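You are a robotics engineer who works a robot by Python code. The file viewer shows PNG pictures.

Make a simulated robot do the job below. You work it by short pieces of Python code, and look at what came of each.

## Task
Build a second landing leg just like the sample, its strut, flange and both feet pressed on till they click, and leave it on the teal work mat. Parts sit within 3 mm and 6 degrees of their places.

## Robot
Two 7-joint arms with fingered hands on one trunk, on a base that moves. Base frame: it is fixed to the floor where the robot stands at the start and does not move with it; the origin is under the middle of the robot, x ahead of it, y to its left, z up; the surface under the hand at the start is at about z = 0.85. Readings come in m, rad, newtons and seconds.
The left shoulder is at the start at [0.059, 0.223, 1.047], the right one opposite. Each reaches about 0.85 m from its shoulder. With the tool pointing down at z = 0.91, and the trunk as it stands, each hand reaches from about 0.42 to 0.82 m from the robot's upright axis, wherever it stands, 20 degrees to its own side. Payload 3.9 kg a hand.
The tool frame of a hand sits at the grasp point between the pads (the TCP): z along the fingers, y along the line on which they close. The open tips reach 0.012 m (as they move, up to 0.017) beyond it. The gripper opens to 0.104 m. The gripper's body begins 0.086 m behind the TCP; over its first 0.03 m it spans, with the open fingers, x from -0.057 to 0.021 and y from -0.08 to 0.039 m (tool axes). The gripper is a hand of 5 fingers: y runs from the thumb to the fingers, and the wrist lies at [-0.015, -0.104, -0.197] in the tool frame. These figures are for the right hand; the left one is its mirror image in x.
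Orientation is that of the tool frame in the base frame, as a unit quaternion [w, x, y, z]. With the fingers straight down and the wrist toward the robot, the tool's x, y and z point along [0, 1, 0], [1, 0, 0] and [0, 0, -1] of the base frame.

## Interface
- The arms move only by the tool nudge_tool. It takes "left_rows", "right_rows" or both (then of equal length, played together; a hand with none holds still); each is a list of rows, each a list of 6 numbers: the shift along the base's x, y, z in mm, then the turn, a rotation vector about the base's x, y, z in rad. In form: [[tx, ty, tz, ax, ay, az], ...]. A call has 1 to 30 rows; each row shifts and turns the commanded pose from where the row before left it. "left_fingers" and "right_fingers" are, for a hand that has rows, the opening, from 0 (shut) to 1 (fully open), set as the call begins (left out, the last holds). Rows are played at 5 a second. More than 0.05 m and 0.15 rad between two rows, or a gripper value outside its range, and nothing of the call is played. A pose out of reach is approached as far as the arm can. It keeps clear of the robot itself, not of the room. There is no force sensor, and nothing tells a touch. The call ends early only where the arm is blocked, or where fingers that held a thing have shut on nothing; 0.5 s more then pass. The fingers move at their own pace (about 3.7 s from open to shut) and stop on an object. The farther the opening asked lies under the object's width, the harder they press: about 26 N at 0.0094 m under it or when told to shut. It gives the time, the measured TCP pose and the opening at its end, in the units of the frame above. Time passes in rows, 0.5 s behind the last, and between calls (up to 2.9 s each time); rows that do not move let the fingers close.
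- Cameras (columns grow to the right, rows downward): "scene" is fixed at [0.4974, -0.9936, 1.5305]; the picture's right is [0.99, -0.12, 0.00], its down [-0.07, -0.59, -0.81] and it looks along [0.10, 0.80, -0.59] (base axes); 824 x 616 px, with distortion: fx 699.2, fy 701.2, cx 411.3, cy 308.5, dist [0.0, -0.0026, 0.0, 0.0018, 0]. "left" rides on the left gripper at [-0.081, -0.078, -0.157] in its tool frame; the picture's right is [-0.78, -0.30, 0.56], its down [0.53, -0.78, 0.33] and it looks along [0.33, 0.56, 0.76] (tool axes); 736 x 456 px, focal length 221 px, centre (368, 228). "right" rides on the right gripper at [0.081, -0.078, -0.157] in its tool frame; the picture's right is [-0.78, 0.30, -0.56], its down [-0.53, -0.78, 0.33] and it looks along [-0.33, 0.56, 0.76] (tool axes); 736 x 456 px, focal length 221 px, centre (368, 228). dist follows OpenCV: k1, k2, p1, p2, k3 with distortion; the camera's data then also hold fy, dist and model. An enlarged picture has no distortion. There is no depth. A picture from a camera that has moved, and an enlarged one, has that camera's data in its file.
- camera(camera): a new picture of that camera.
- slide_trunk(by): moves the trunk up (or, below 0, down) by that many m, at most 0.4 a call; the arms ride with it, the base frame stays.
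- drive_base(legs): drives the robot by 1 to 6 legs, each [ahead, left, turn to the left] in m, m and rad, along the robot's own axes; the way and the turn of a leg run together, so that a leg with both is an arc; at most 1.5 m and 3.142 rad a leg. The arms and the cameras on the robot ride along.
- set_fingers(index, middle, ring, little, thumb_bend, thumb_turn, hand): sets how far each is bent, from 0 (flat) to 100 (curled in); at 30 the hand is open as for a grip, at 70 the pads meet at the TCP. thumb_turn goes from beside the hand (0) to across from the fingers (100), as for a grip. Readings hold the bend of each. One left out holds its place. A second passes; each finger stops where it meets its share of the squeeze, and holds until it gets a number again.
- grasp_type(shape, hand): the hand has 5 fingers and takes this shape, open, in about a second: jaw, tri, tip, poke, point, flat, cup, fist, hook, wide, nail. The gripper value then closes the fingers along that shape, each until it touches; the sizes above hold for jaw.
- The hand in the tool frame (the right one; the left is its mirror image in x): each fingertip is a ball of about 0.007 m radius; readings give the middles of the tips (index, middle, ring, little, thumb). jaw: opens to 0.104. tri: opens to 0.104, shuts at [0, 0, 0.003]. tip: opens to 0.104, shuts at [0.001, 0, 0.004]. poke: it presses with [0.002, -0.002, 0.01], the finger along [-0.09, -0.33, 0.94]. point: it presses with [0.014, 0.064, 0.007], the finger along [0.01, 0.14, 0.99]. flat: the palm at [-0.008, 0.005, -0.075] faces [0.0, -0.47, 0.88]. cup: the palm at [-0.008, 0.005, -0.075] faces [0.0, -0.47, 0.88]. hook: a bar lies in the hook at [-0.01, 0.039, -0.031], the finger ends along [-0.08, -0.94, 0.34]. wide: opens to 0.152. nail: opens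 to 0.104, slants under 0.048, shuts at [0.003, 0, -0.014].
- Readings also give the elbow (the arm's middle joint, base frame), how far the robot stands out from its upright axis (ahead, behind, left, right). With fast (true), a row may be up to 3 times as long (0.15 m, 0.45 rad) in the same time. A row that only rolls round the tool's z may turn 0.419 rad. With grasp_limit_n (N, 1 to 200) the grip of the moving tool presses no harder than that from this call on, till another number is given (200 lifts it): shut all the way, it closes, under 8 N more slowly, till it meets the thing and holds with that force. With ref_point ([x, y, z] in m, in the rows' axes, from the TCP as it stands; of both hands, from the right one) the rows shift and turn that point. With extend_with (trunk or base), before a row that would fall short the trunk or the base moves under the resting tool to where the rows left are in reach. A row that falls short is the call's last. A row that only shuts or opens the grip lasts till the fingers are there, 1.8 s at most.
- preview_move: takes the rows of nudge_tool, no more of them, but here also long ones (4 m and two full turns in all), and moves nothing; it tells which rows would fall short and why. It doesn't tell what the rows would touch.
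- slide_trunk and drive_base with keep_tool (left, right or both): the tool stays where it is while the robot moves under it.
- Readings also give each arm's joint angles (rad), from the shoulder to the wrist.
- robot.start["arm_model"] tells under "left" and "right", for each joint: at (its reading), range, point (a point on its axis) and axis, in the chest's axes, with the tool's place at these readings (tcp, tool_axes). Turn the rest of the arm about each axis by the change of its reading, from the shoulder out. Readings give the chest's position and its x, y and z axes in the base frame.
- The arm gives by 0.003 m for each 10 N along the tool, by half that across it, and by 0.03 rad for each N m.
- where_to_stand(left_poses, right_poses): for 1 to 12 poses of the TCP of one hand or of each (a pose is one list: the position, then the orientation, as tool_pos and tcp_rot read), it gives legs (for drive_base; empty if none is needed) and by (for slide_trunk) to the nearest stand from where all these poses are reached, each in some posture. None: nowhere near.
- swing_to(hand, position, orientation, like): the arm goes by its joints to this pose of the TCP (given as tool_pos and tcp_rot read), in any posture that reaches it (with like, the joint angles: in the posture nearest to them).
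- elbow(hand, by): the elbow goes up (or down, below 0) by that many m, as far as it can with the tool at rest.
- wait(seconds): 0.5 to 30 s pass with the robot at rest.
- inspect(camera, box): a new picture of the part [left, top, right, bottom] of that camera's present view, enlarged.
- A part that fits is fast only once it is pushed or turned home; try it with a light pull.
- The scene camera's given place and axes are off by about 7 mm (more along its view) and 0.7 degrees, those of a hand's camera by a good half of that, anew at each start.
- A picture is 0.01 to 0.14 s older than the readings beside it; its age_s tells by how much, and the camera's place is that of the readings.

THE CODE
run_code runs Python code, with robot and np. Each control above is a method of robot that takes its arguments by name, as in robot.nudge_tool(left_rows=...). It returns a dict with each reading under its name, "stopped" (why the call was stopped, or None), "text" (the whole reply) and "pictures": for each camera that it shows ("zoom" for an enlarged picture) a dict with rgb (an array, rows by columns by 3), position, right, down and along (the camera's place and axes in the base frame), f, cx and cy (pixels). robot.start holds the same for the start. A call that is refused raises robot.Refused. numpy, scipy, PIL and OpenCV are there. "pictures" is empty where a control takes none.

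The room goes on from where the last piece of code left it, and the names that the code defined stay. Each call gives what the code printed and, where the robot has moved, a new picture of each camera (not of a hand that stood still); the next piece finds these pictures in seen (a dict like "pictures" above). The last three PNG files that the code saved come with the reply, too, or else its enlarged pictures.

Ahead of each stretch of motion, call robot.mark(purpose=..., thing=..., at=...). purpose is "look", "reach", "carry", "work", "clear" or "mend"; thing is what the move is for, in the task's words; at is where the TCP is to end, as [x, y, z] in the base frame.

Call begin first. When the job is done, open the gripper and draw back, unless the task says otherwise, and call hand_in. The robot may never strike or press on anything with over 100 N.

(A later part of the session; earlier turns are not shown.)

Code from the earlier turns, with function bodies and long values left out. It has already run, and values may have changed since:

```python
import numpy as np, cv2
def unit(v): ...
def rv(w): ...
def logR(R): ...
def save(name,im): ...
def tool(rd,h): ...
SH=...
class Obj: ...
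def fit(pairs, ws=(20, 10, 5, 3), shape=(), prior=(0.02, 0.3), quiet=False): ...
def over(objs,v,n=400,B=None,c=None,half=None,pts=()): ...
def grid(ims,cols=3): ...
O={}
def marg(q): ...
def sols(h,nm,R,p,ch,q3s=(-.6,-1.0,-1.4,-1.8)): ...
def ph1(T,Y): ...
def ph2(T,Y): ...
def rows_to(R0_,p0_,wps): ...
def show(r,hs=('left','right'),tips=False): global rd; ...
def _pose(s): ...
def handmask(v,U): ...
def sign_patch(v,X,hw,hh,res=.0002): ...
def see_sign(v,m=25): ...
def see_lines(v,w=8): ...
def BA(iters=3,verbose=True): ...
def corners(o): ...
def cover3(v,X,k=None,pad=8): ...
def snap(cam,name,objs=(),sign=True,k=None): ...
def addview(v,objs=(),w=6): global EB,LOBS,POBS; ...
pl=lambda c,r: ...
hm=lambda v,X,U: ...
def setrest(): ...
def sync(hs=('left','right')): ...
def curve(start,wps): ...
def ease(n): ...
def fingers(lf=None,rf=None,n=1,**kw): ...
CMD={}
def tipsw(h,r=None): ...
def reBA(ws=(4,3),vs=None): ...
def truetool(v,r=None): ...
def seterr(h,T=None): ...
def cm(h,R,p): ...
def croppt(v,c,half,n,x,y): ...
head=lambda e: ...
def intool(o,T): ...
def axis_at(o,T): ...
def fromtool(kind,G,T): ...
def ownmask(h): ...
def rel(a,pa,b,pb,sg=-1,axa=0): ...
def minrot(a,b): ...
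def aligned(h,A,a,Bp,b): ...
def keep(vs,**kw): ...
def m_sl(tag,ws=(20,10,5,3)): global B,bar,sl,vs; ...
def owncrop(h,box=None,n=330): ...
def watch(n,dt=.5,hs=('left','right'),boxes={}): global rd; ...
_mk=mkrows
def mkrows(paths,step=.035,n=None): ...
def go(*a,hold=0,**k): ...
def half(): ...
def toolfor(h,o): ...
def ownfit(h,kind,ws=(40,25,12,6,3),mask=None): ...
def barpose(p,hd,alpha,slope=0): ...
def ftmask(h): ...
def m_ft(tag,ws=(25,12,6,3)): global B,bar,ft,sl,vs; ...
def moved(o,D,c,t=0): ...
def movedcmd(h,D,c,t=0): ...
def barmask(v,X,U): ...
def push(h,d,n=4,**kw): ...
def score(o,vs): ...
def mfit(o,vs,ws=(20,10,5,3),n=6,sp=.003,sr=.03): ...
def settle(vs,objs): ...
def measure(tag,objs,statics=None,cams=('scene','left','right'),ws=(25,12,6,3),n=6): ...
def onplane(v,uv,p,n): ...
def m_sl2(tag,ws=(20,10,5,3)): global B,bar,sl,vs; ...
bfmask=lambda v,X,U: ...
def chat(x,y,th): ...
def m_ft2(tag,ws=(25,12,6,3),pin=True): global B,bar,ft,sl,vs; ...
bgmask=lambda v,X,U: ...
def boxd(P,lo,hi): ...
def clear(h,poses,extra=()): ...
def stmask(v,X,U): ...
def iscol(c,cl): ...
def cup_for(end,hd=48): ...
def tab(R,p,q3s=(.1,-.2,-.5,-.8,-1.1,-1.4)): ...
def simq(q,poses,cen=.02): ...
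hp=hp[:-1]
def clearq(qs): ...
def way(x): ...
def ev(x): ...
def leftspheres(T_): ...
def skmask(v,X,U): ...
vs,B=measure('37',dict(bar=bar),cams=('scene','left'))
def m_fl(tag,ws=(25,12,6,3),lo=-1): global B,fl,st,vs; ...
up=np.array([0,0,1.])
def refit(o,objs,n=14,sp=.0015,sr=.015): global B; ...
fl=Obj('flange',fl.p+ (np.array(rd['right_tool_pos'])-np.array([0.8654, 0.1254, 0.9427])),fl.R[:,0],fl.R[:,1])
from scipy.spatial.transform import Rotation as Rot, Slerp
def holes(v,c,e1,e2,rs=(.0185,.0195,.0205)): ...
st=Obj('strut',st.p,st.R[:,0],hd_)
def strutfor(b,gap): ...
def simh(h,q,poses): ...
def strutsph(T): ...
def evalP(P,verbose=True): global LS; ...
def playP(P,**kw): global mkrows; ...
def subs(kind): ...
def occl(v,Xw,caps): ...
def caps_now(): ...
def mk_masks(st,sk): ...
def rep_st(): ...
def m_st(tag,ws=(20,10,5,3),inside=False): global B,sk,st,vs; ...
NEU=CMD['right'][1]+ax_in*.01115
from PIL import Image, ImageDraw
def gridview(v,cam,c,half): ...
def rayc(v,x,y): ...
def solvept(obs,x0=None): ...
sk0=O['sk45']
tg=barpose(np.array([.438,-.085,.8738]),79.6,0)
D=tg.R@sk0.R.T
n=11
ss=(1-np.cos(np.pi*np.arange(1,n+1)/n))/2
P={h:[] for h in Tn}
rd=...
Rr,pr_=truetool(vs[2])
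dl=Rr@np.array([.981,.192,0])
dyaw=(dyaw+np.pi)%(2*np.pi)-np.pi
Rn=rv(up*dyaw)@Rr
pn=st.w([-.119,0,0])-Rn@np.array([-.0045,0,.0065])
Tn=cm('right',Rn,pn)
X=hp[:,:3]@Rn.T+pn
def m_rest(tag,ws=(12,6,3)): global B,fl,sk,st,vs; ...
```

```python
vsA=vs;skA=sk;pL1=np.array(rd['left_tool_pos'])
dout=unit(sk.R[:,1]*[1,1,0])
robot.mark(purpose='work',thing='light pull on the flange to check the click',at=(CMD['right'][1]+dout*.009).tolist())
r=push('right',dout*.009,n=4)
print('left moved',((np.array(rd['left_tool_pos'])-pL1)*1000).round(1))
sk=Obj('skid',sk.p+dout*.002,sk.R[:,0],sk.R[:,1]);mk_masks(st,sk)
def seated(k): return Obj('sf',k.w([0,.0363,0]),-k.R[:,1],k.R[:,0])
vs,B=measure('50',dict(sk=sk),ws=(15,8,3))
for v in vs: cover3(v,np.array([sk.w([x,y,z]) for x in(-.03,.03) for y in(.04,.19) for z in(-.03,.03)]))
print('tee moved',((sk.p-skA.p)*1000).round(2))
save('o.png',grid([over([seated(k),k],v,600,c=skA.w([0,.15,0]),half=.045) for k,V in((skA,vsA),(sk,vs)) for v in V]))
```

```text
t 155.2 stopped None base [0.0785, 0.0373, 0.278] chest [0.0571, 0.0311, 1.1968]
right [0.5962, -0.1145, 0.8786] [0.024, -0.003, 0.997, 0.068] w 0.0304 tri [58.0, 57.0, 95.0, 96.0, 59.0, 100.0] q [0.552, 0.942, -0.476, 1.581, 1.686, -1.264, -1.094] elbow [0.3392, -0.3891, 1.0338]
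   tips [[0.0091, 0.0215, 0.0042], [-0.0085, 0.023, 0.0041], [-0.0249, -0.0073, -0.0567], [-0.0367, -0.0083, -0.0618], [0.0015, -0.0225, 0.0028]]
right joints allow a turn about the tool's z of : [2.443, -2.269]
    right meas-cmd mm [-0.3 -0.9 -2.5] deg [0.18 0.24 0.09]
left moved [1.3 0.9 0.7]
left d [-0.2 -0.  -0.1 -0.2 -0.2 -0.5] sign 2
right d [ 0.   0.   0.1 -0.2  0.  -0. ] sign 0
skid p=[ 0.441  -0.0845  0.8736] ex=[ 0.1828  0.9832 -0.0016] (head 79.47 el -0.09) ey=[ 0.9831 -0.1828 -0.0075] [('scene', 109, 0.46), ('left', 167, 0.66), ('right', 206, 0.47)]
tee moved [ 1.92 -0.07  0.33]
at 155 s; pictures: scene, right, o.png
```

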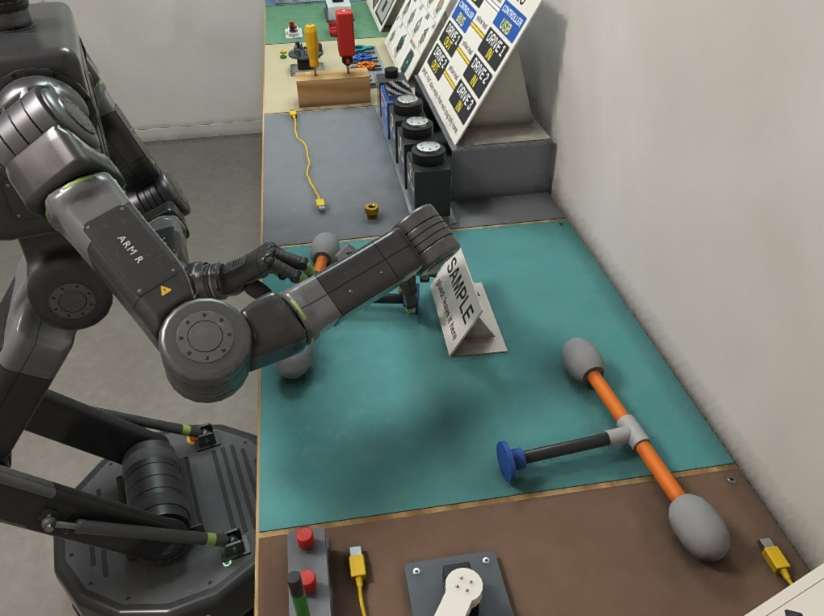

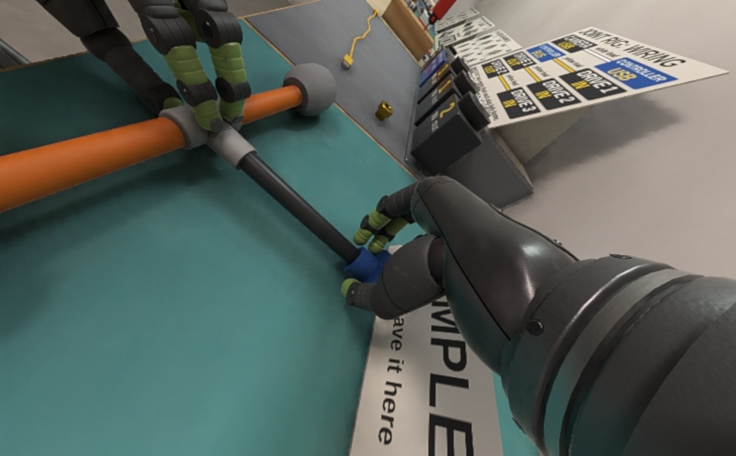

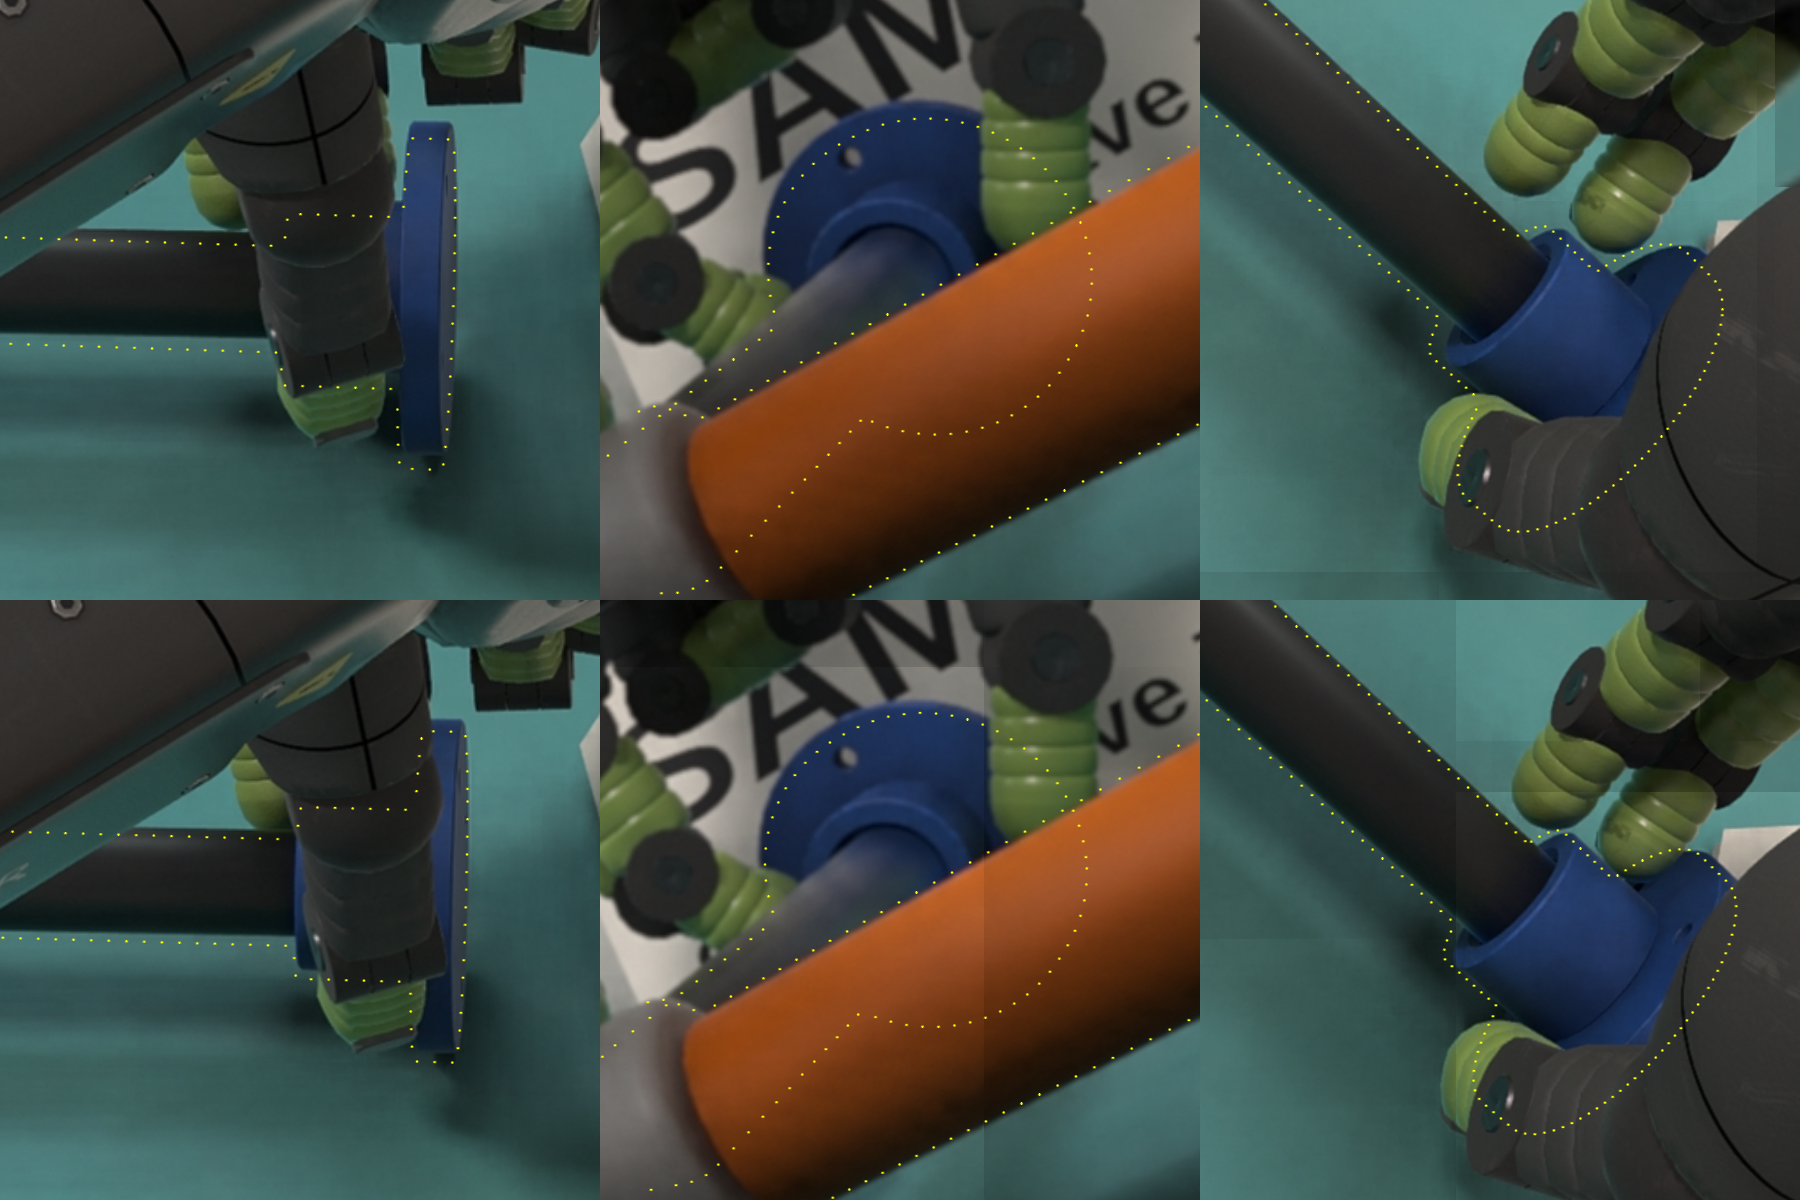

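```python
R_,p_=CMD['right']
WR=[(R_,p_-dout*.011+up*.003),(R_,p_-dout*.024+up*.055),(rv(-up*.3)@R_,np.array([.53,-.20,1.09]))]
go(right=WR,n=11,dry=True)
robot.mark(purpose='clear',thing='flange of the landing leg',at=WR[-1][1].tolist())
PR=[(R_,p_-dout*.004),WR[0]]
c0=CMD['right'];CMD['right']=WR[0];PR+=_mk({'right':WR[1:]},.035,9)['right'];CMD['right']=c0
r=playP({'right':PR},rf=.6)
R_,p_=CMD['left'];axb=sk.R[:,0]
Rw=rv(axb*np.radians(15))@R_;print(Rw[:,2])
WL=[(R_,p_-dout*.028+up*.007),(rv(-up*.12)@Rw,np.array([.40,.0,.98]))]
go(left=WL,n=8,dry=True)
```

```text
11 rows every row is in reach
right fingertips at the last pose, as now bent (base frame): [[0.528, -0.178, 1.088], [0.546, -0.182, 1.089], [0.547, -0.222, 1.145], [0.558, -0.227, 1.151], [0.523, -0.223, 1.083]]
t 158.5 stopped None base [0.0785, 0.0373, 0.278] chest [0.0551, 0.031, 1.1959]
right [0.5299, -0.1989, 1.0879] [0.038, 0.147, 0.986, 0.064] w 0.0619 tri [46.0, 46.0, 95.0, 96.0, 46.0, 99.0] q [0.45, 1.752, -0.304, 1.974, 2.264, -0.991, -0.813] elbow [0.2369, -0.4832, 1.2505]
right joints allow a turn about the tool's z of : [0.873, -2.618]
    right meas-cmd mm [-0.1  1.1 -2.1] deg [ 0.22 -0.29 -0.05]
[ 0.721  -0.0648 -0.6899]
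8 rows left hand would fall short: row 7, 8 (row 7: the arm would meet the robot's body; short by 0.013 m and 0.017 rad; another posture of the arm reaches the last pose; with extend_with the robot looks for a place from which the rows are in reach)
left fingertips at the last pose, as now bent (base frame): [[0.406, -0.013, 0.981], [0.412, 0.005, 0.983], [0.356, 0.034, 1.021], [0.356, 0.046, 1.023], [0.385, 0.001, 0.958]]
at 159 s; pictures: scene, right
```

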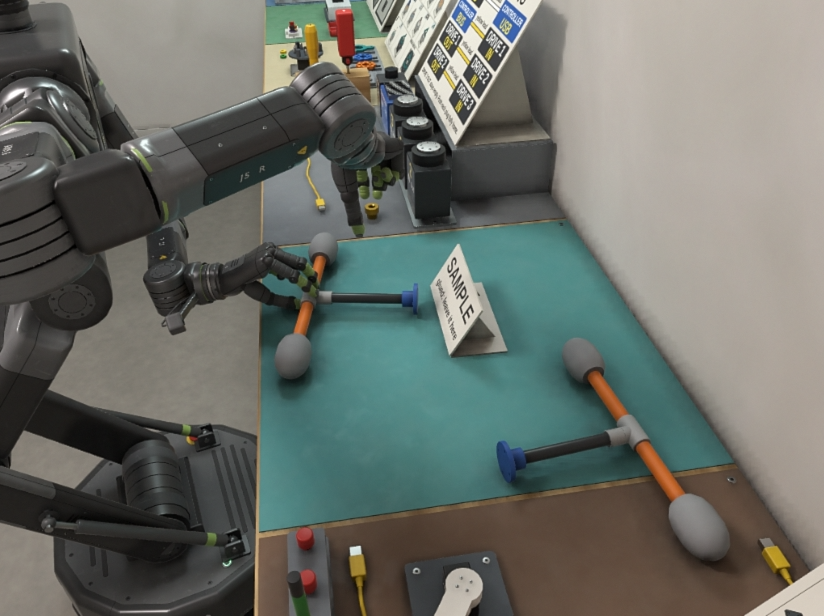

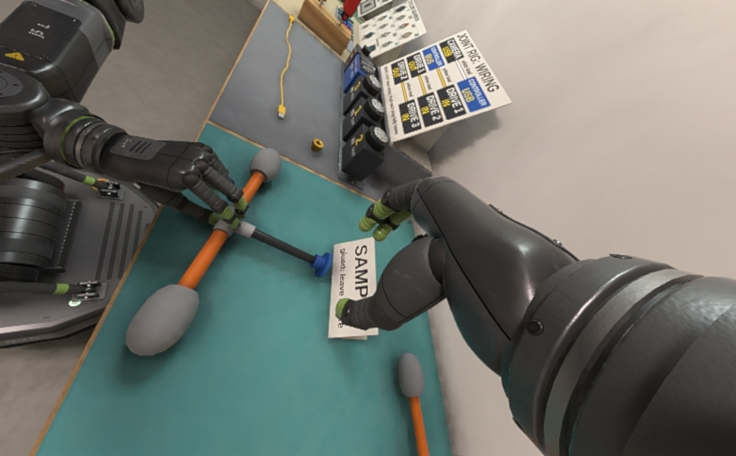

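```python
SH0=dict(SH)
lg=Obj('leg',skA.p,skA.R[:,0],unit(st.w([-.13,0,0])-skA.p))
lg.mask=lambda v,X,U:((np.abs(X[:,0])>.045)|(X[:,1]>.028)) if v.cam!='left' else (X[:,0]<.004)&(X[:,1]<.03)
vs,B=measure('51',dict(lg=lg),ws=(12,6,3))
fit([(lg,vs)],ws=(5,3),shape=['dF','dF2','dFl'])
print({k:round(SH[k]*1000,2) for k in['dF','dF2','dFl']},lg)
save('o.png',grid([over([lg],vs[0],800),over([lg],vs[2],800)],2))
SH.update(SH0)
for pe,tl,yw in [((.42,.04,.99),15,0),((.42,.06,.99),20,-.2),((.43,.05,1.0),25,-.1),((.42,.02,.98),10,-.3)]:
    Rw=rv(up*yw)@rv(axb*np.radians(tl))@R_
    WL=[(R_,p_-dout*.026+up*.008),(Slerp([0,1],Rot.from_matrix([R_,Rw]))(.3).as_matrix(),p_+np.array([-.03,.03,.055])),(Rw,np.array(pe))]
    print(pe,tl,yw);go(left=WL,n=9,dry=True)
```

```text
left d [-0.3  0.2  0.  -0.6 -0.1  0.1] sign 3
right d [-0.1  0.1 -0.5 -0.5 -0.4  0.5] sign 4
leg p=[ 0.4388 -0.0853  0.8736] ex=[ 0.1773  0.9842 -0.0017] (head 79.79 el -0.10) ey=[ 0.9841 -0.1773  0.0057] [('scene', 530, 0.34), ('left', 151, 0.61), ('right', 752, 0.65)]
leg p=[ 0.4388 -0.0852  0.8736] ex=[ 0.1774  0.9841 -0.0013] (head 79.78 el -0.08) ey=[ 0.9841 -0.1774  0.0048] [('scene', 531, 0.26), ('left', 152, 0.57), ('right', 752, 0.49)]
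{'dF': 109.78, 'dF2': 110.3, 'dFl': 172.19}
{'dF': np.float64(109.78), 'dF2': np.float64(110.3), 'dFl': np.float64(172.19)} leg p=[ 0.4388 -0.0852  0.8736] ex=[ 0.1774  0.9841 -0.0013] (head 79.78 el -0.08) ey=[ 0.9841 -0.1774  0.0048]
(0.42, 0.04, 0.99) 15 0
9 rows left hand would fall short: row 6, 7 (row 6: the arm would meet the robot's body; short by 0.003 m and 0.0 rad; another posture of the arm reaches the last pose; with extend_with the robot looks for a place from which the rows are in reach)
left fingertips at the last pose, as now bent (base frame): [[0.428, 0.028, 0.991], [0.431, 0.046, 0.993], [0.373, 0.068, 1.031], [0.37, 0.081, 1.033], [0.405, 0.039, 0.968]]
(0.42, 0.06, 0.99) 20 -0.2
9 rows every row is in reach
left fingertips at the last pose, as now bent (base frame): [[0.426, 0.047, 0.99], [0.432, 0.063, 0.992], [0.383, 0.096, 1.035], [0.383, 0.108, 1.038], [0.404, 0.063, 0.969]]
(0.43, 0.05, 1.0) 25 -0.1
9 rows every row is in reach
left fingertips at the last pose, as now bent (base frame): [[0.437, 0.037, 1.0], [0.442, 0.054, 1.001], [0.394, 0.081, 1.05], [0.393, 0.093, 1.053], [0.412, 0.052, 0.981]]
(0.42, 0.02, 0.98) 10 -0.3
9 rows every row is in reach
left fingertips at the last pose, as now bent (base frame): [[0.424, 0.007, 0.982], [0.432, 0.023, 0.984], [0.38, 0.063, 1.017], [0.381, 0.076, 1.018], [0.408, 0.023, 0.957]]
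at 159 s; pictures: scene, o.png
```

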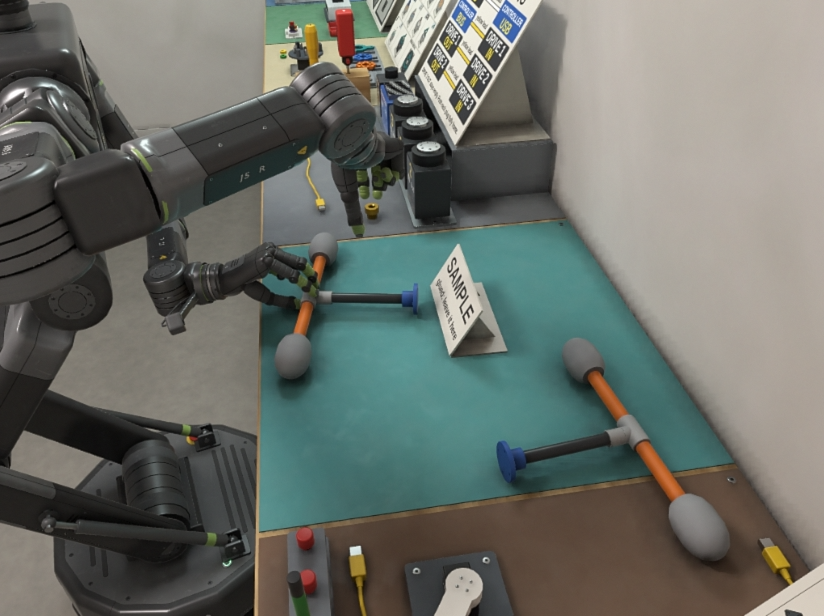

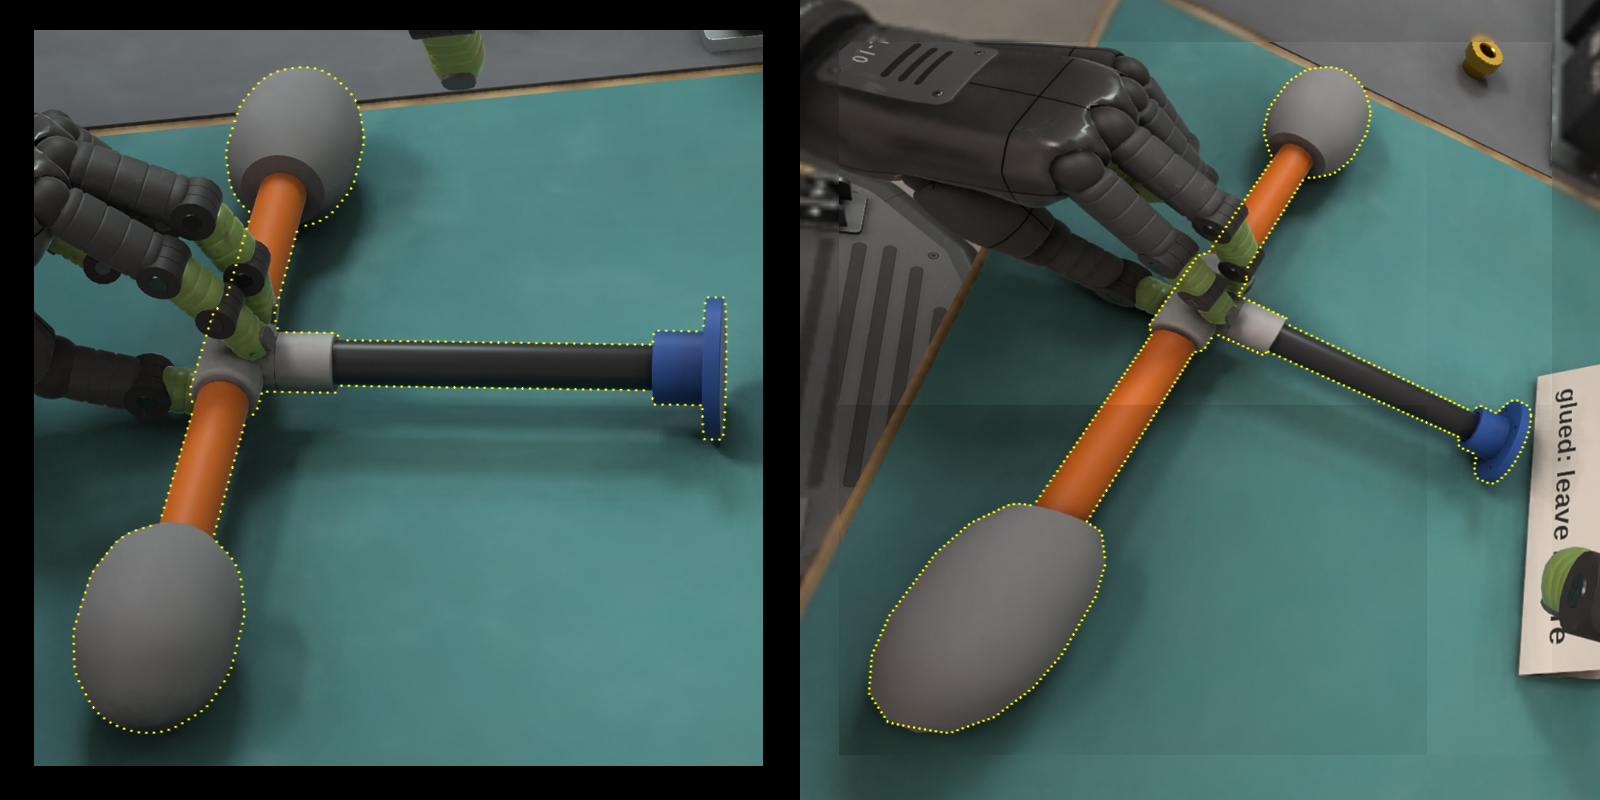

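```python
Rw=rv(-up*.22)@rv(axb*np.radians(20))@R_
WL=[(R_,p_-dout*.026+up*.008),(Slerp([0,1],Rot.from_matrix([R_,Rw]))(.3).as_matrix(),p_+np.array([-.03,.03,.055])),(Rw,np.array([.42,.06,1.0]))]
go(left=WL,n=10,dry=True)
robot.mark(purpose='clear',thing='tee of the landing leg',at=WL[-1][1].tolist())
rd=robot.set_fingers(index=50,middle=50,thumb_bend=54,hand='left')
print(rd['stopped'],rd['left_bend'],rd['left_fingertips'],rd['left_gripper_width'])
if min(rd['left_fingertips'][0][1],rd['left_fingertips'][1][1])>.016:
    r=go(left=WL,n=10,tips=True)
```

```text
10 rows every row is in reach
left fingertips at the last pose, as now bent (base frame): [[0.425, 0.047, 1.001], [0.433, 0.063, 1.002], [0.384, 0.097, 1.046], [0.384, 0.109, 1.048], [0.404, 0.064, 0.98]]
None [61.0, 61.0, 100.0, 100.0, 56.0, 100.0] [[-0.0109, 0.0169, 0.0045], [0.0071, 0.0191, 0.0039], [0.0252, -0.0042, -0.0664], [0.0363, -0.0048, -0.0707], [-0.0012, -0.0243, 0.0017]] 0.0281
t 163.0 stopped None base [0.0785, 0.0373, 0.278] chest [0.0566, 0.0312, 1.1979]
left [0.4222, 0.0592, 0.9997] [0.282, 0.761, 0.545, 0.212] w 0.0468 fingers [50.0, 50.0, 100.0, 100.0, 55.0, 100.0] q [0.545, 0.351, -1.236, 2.433, -0.358, -1.265, 0.855] elbow [0.1645, 0.394, 0.9266]
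   tips [[-0.0059, 0.0327, 0.0041], [0.0118, 0.0336, 0.0034], [0.0252, -0.0042, -0.0664], [0.0363, -0.0048, -0.0707], [0.0, -0.0296, 0.003]]
left joints allow a turn about the tool's z of : [4.014, -0.873]
    left meas-cmd mm [ 2.2 -0.8 -0.3] deg [-0.03  0.12 -0.15]
at 163 s; pictures: scene, left
```

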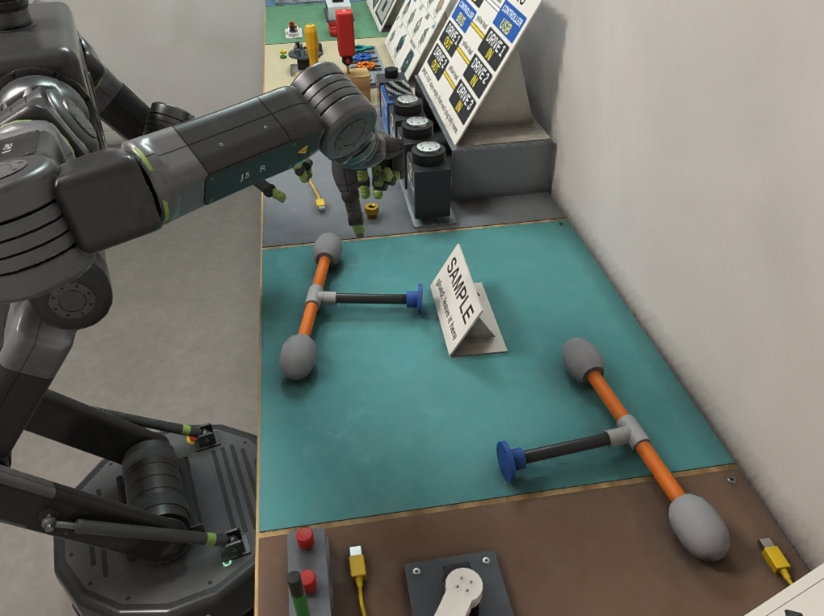

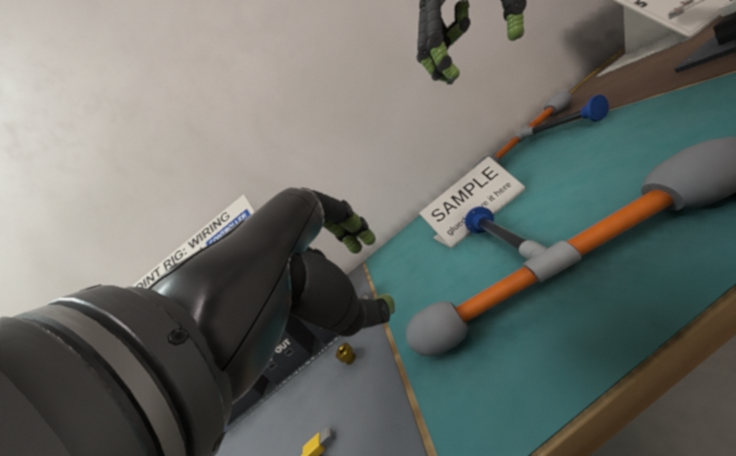

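```python
lg=Obj('leg',lg.p+dout*.007,lg.R[:,0],lg.R[:,1])
vs,B=measure('52',dict(lg=lg),ws=(25,12,6,3))
fit([(lg,vs)],ws=(5,3),shape=['dF','dF2','dFl'])
print('feet tips',lg.w([.18,0,0]).round(3),lg.w([-.18,0,0]).round(3),'flange',lg.w([0,.1723,0]).round(3))
SH.update(SH0)
for nm,o in dict(footL=Obj('foot',lg.w([.11,0,0]),lg.R[:,0],lg.R[:,1]),footR=Obj('foot',lg.w([-.11,0,0]),-lg.R[:,0],lg.R[:,1]),flange=Obj('flange',lg.w([0,.1722,0]),-lg.R[:,1],lg.R[:,0])).items():
    a0=o.R[:,0].copy();fit([(o,vs)],ws=(6,3),quiet=True);print(nm,(lg.R.T@(o.p-lg.p)*1000).round(1),'tilt',np.degrees(np.arccos(min(1,a0@o.R[:,0]))).round(2))
sm=O['sample'];cover3(vs[0],np.array([sm.w([x,y,0]) for x in(-.2,.2) for y in(-.04,.2)]))
save('o.png',grid([over([],vs[0],800,c=lg.w([0,.06,0]),half=.19),over([],vs[0],800,c=sm.w([0,.05,0]),half=.19)],2))
now=robot.camera(camera='scene')['pictures']['scene']['rgb']
Image.fromarray(np.hstack([np.array(robot.start['pictures']['scene']['rgb']),np.array(now)]).astype(np.uint8)).save('cmp.png')
```

```text
left d [-0.5  0.3  0.3 -0.7 -0.6  0.7] sign 4
right d [ 0.2  0.1 -0.5 -0.3  0.2 -0.3] sign 4
leg p=[ 0.4457 -0.0872  0.8733] ex=[ 0.1802  0.9836 -0.0008] (head 79.62 el -0.05) ey=[ 0.9836 -0.1802  0.0078] [('scene', 626, 0.39), ('left', 911, 0.91), ('right', 896, 0.65)]
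leg p=[ 0.4457 -0.0872  0.8733] ex=[ 0.1801  0.9836 -0.0002] (head 79.62 el -0.01) ey=[ 0.9836 -0.1801  0.0078] [('scene', 625, 0.37), ('left', 913, 0.83), ('right', 899, 0.55)]
{'dF': 109.92, 'dF2': 110.02, 'dFl': 172.2}
feet tips [0.478 0.09  0.873] [ 0.413 -0.264  0.873] flange [ 0.615 -0.118  0.875]
footL [109.8   0.   -0.2] tilt 0.12
footR [-110.1   -0.1   -0.2] tilt 0.28
flange [ -0.  172.3   0.2] tilt 0.27
at 163 s; pictures: o.png, cmp.png
```

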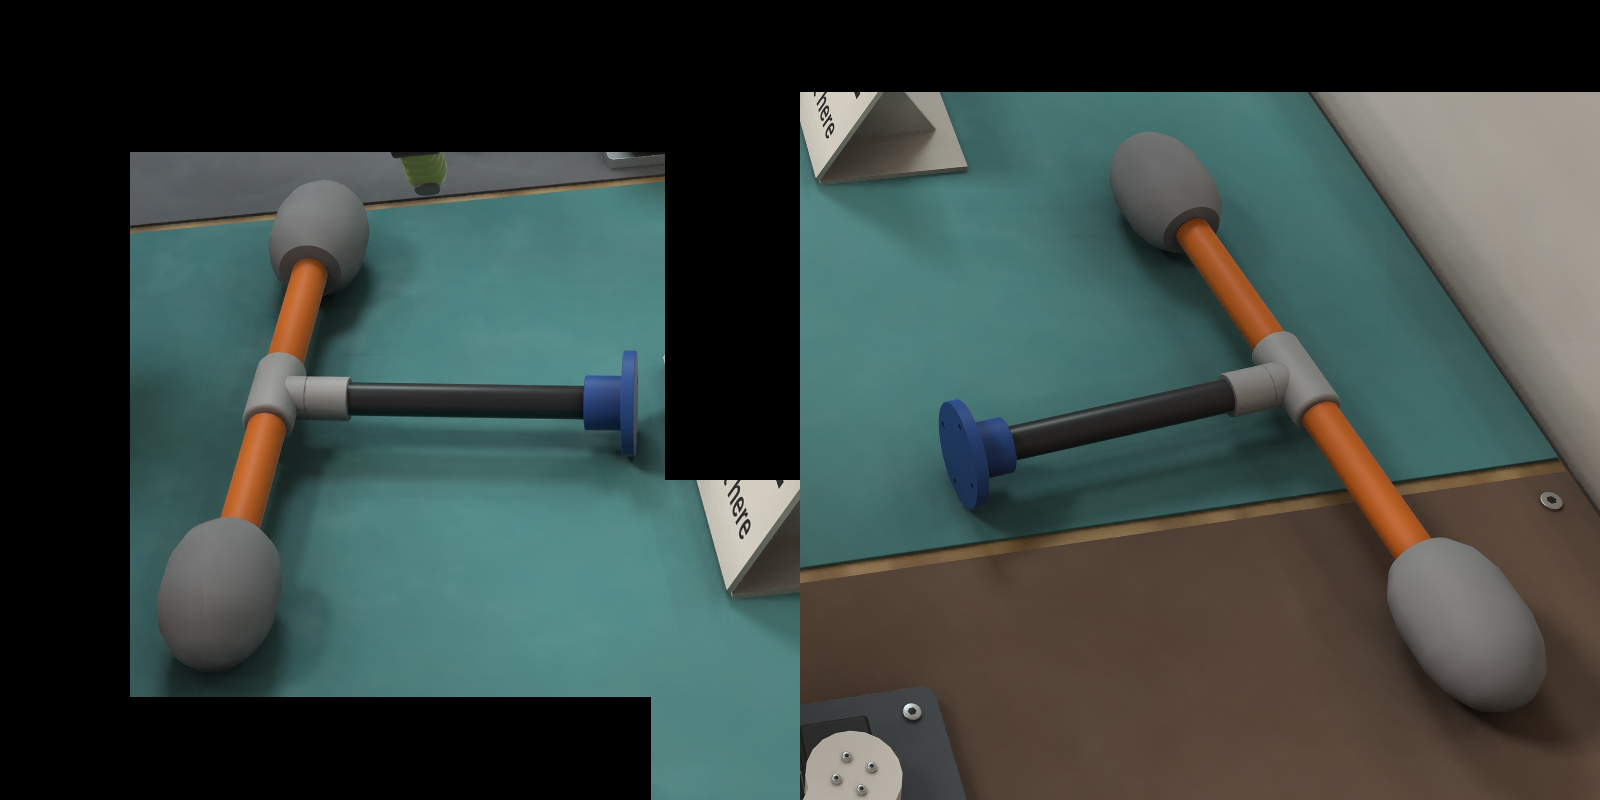

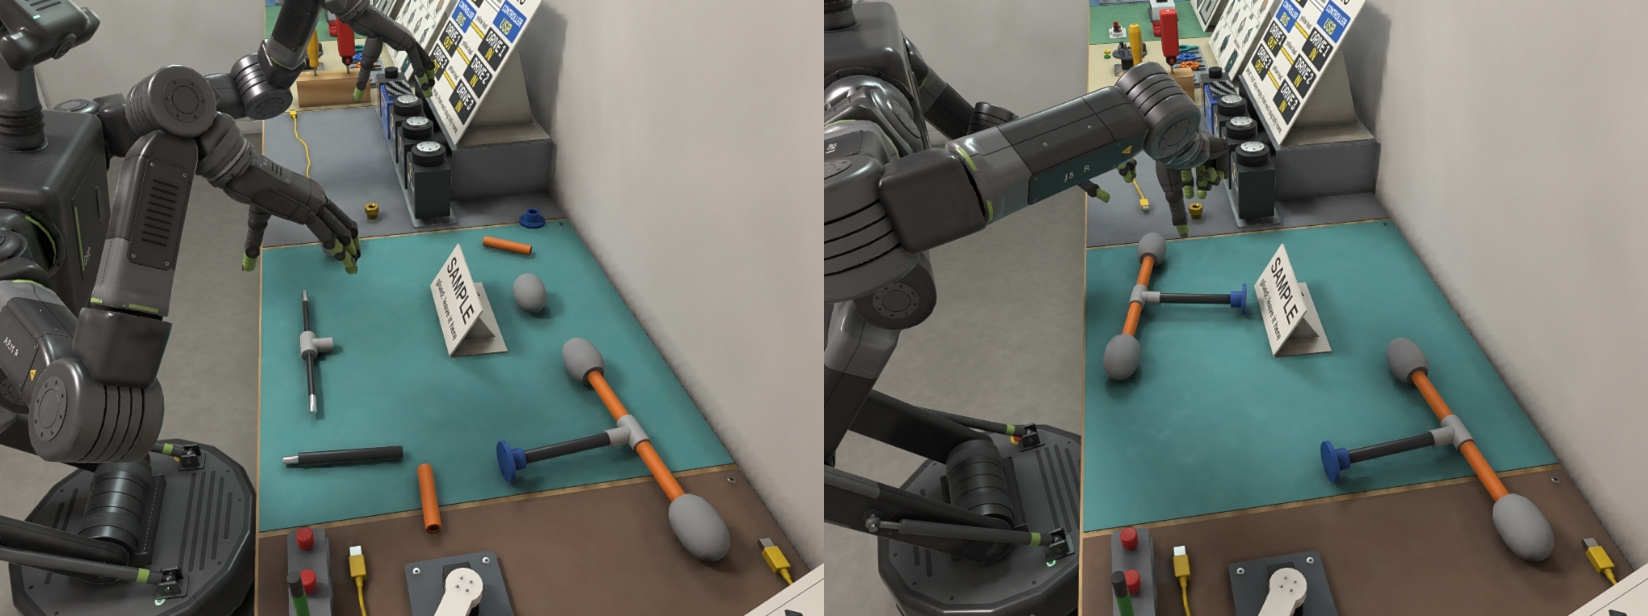

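Request:
hand_in()

```text
Handed in.
```

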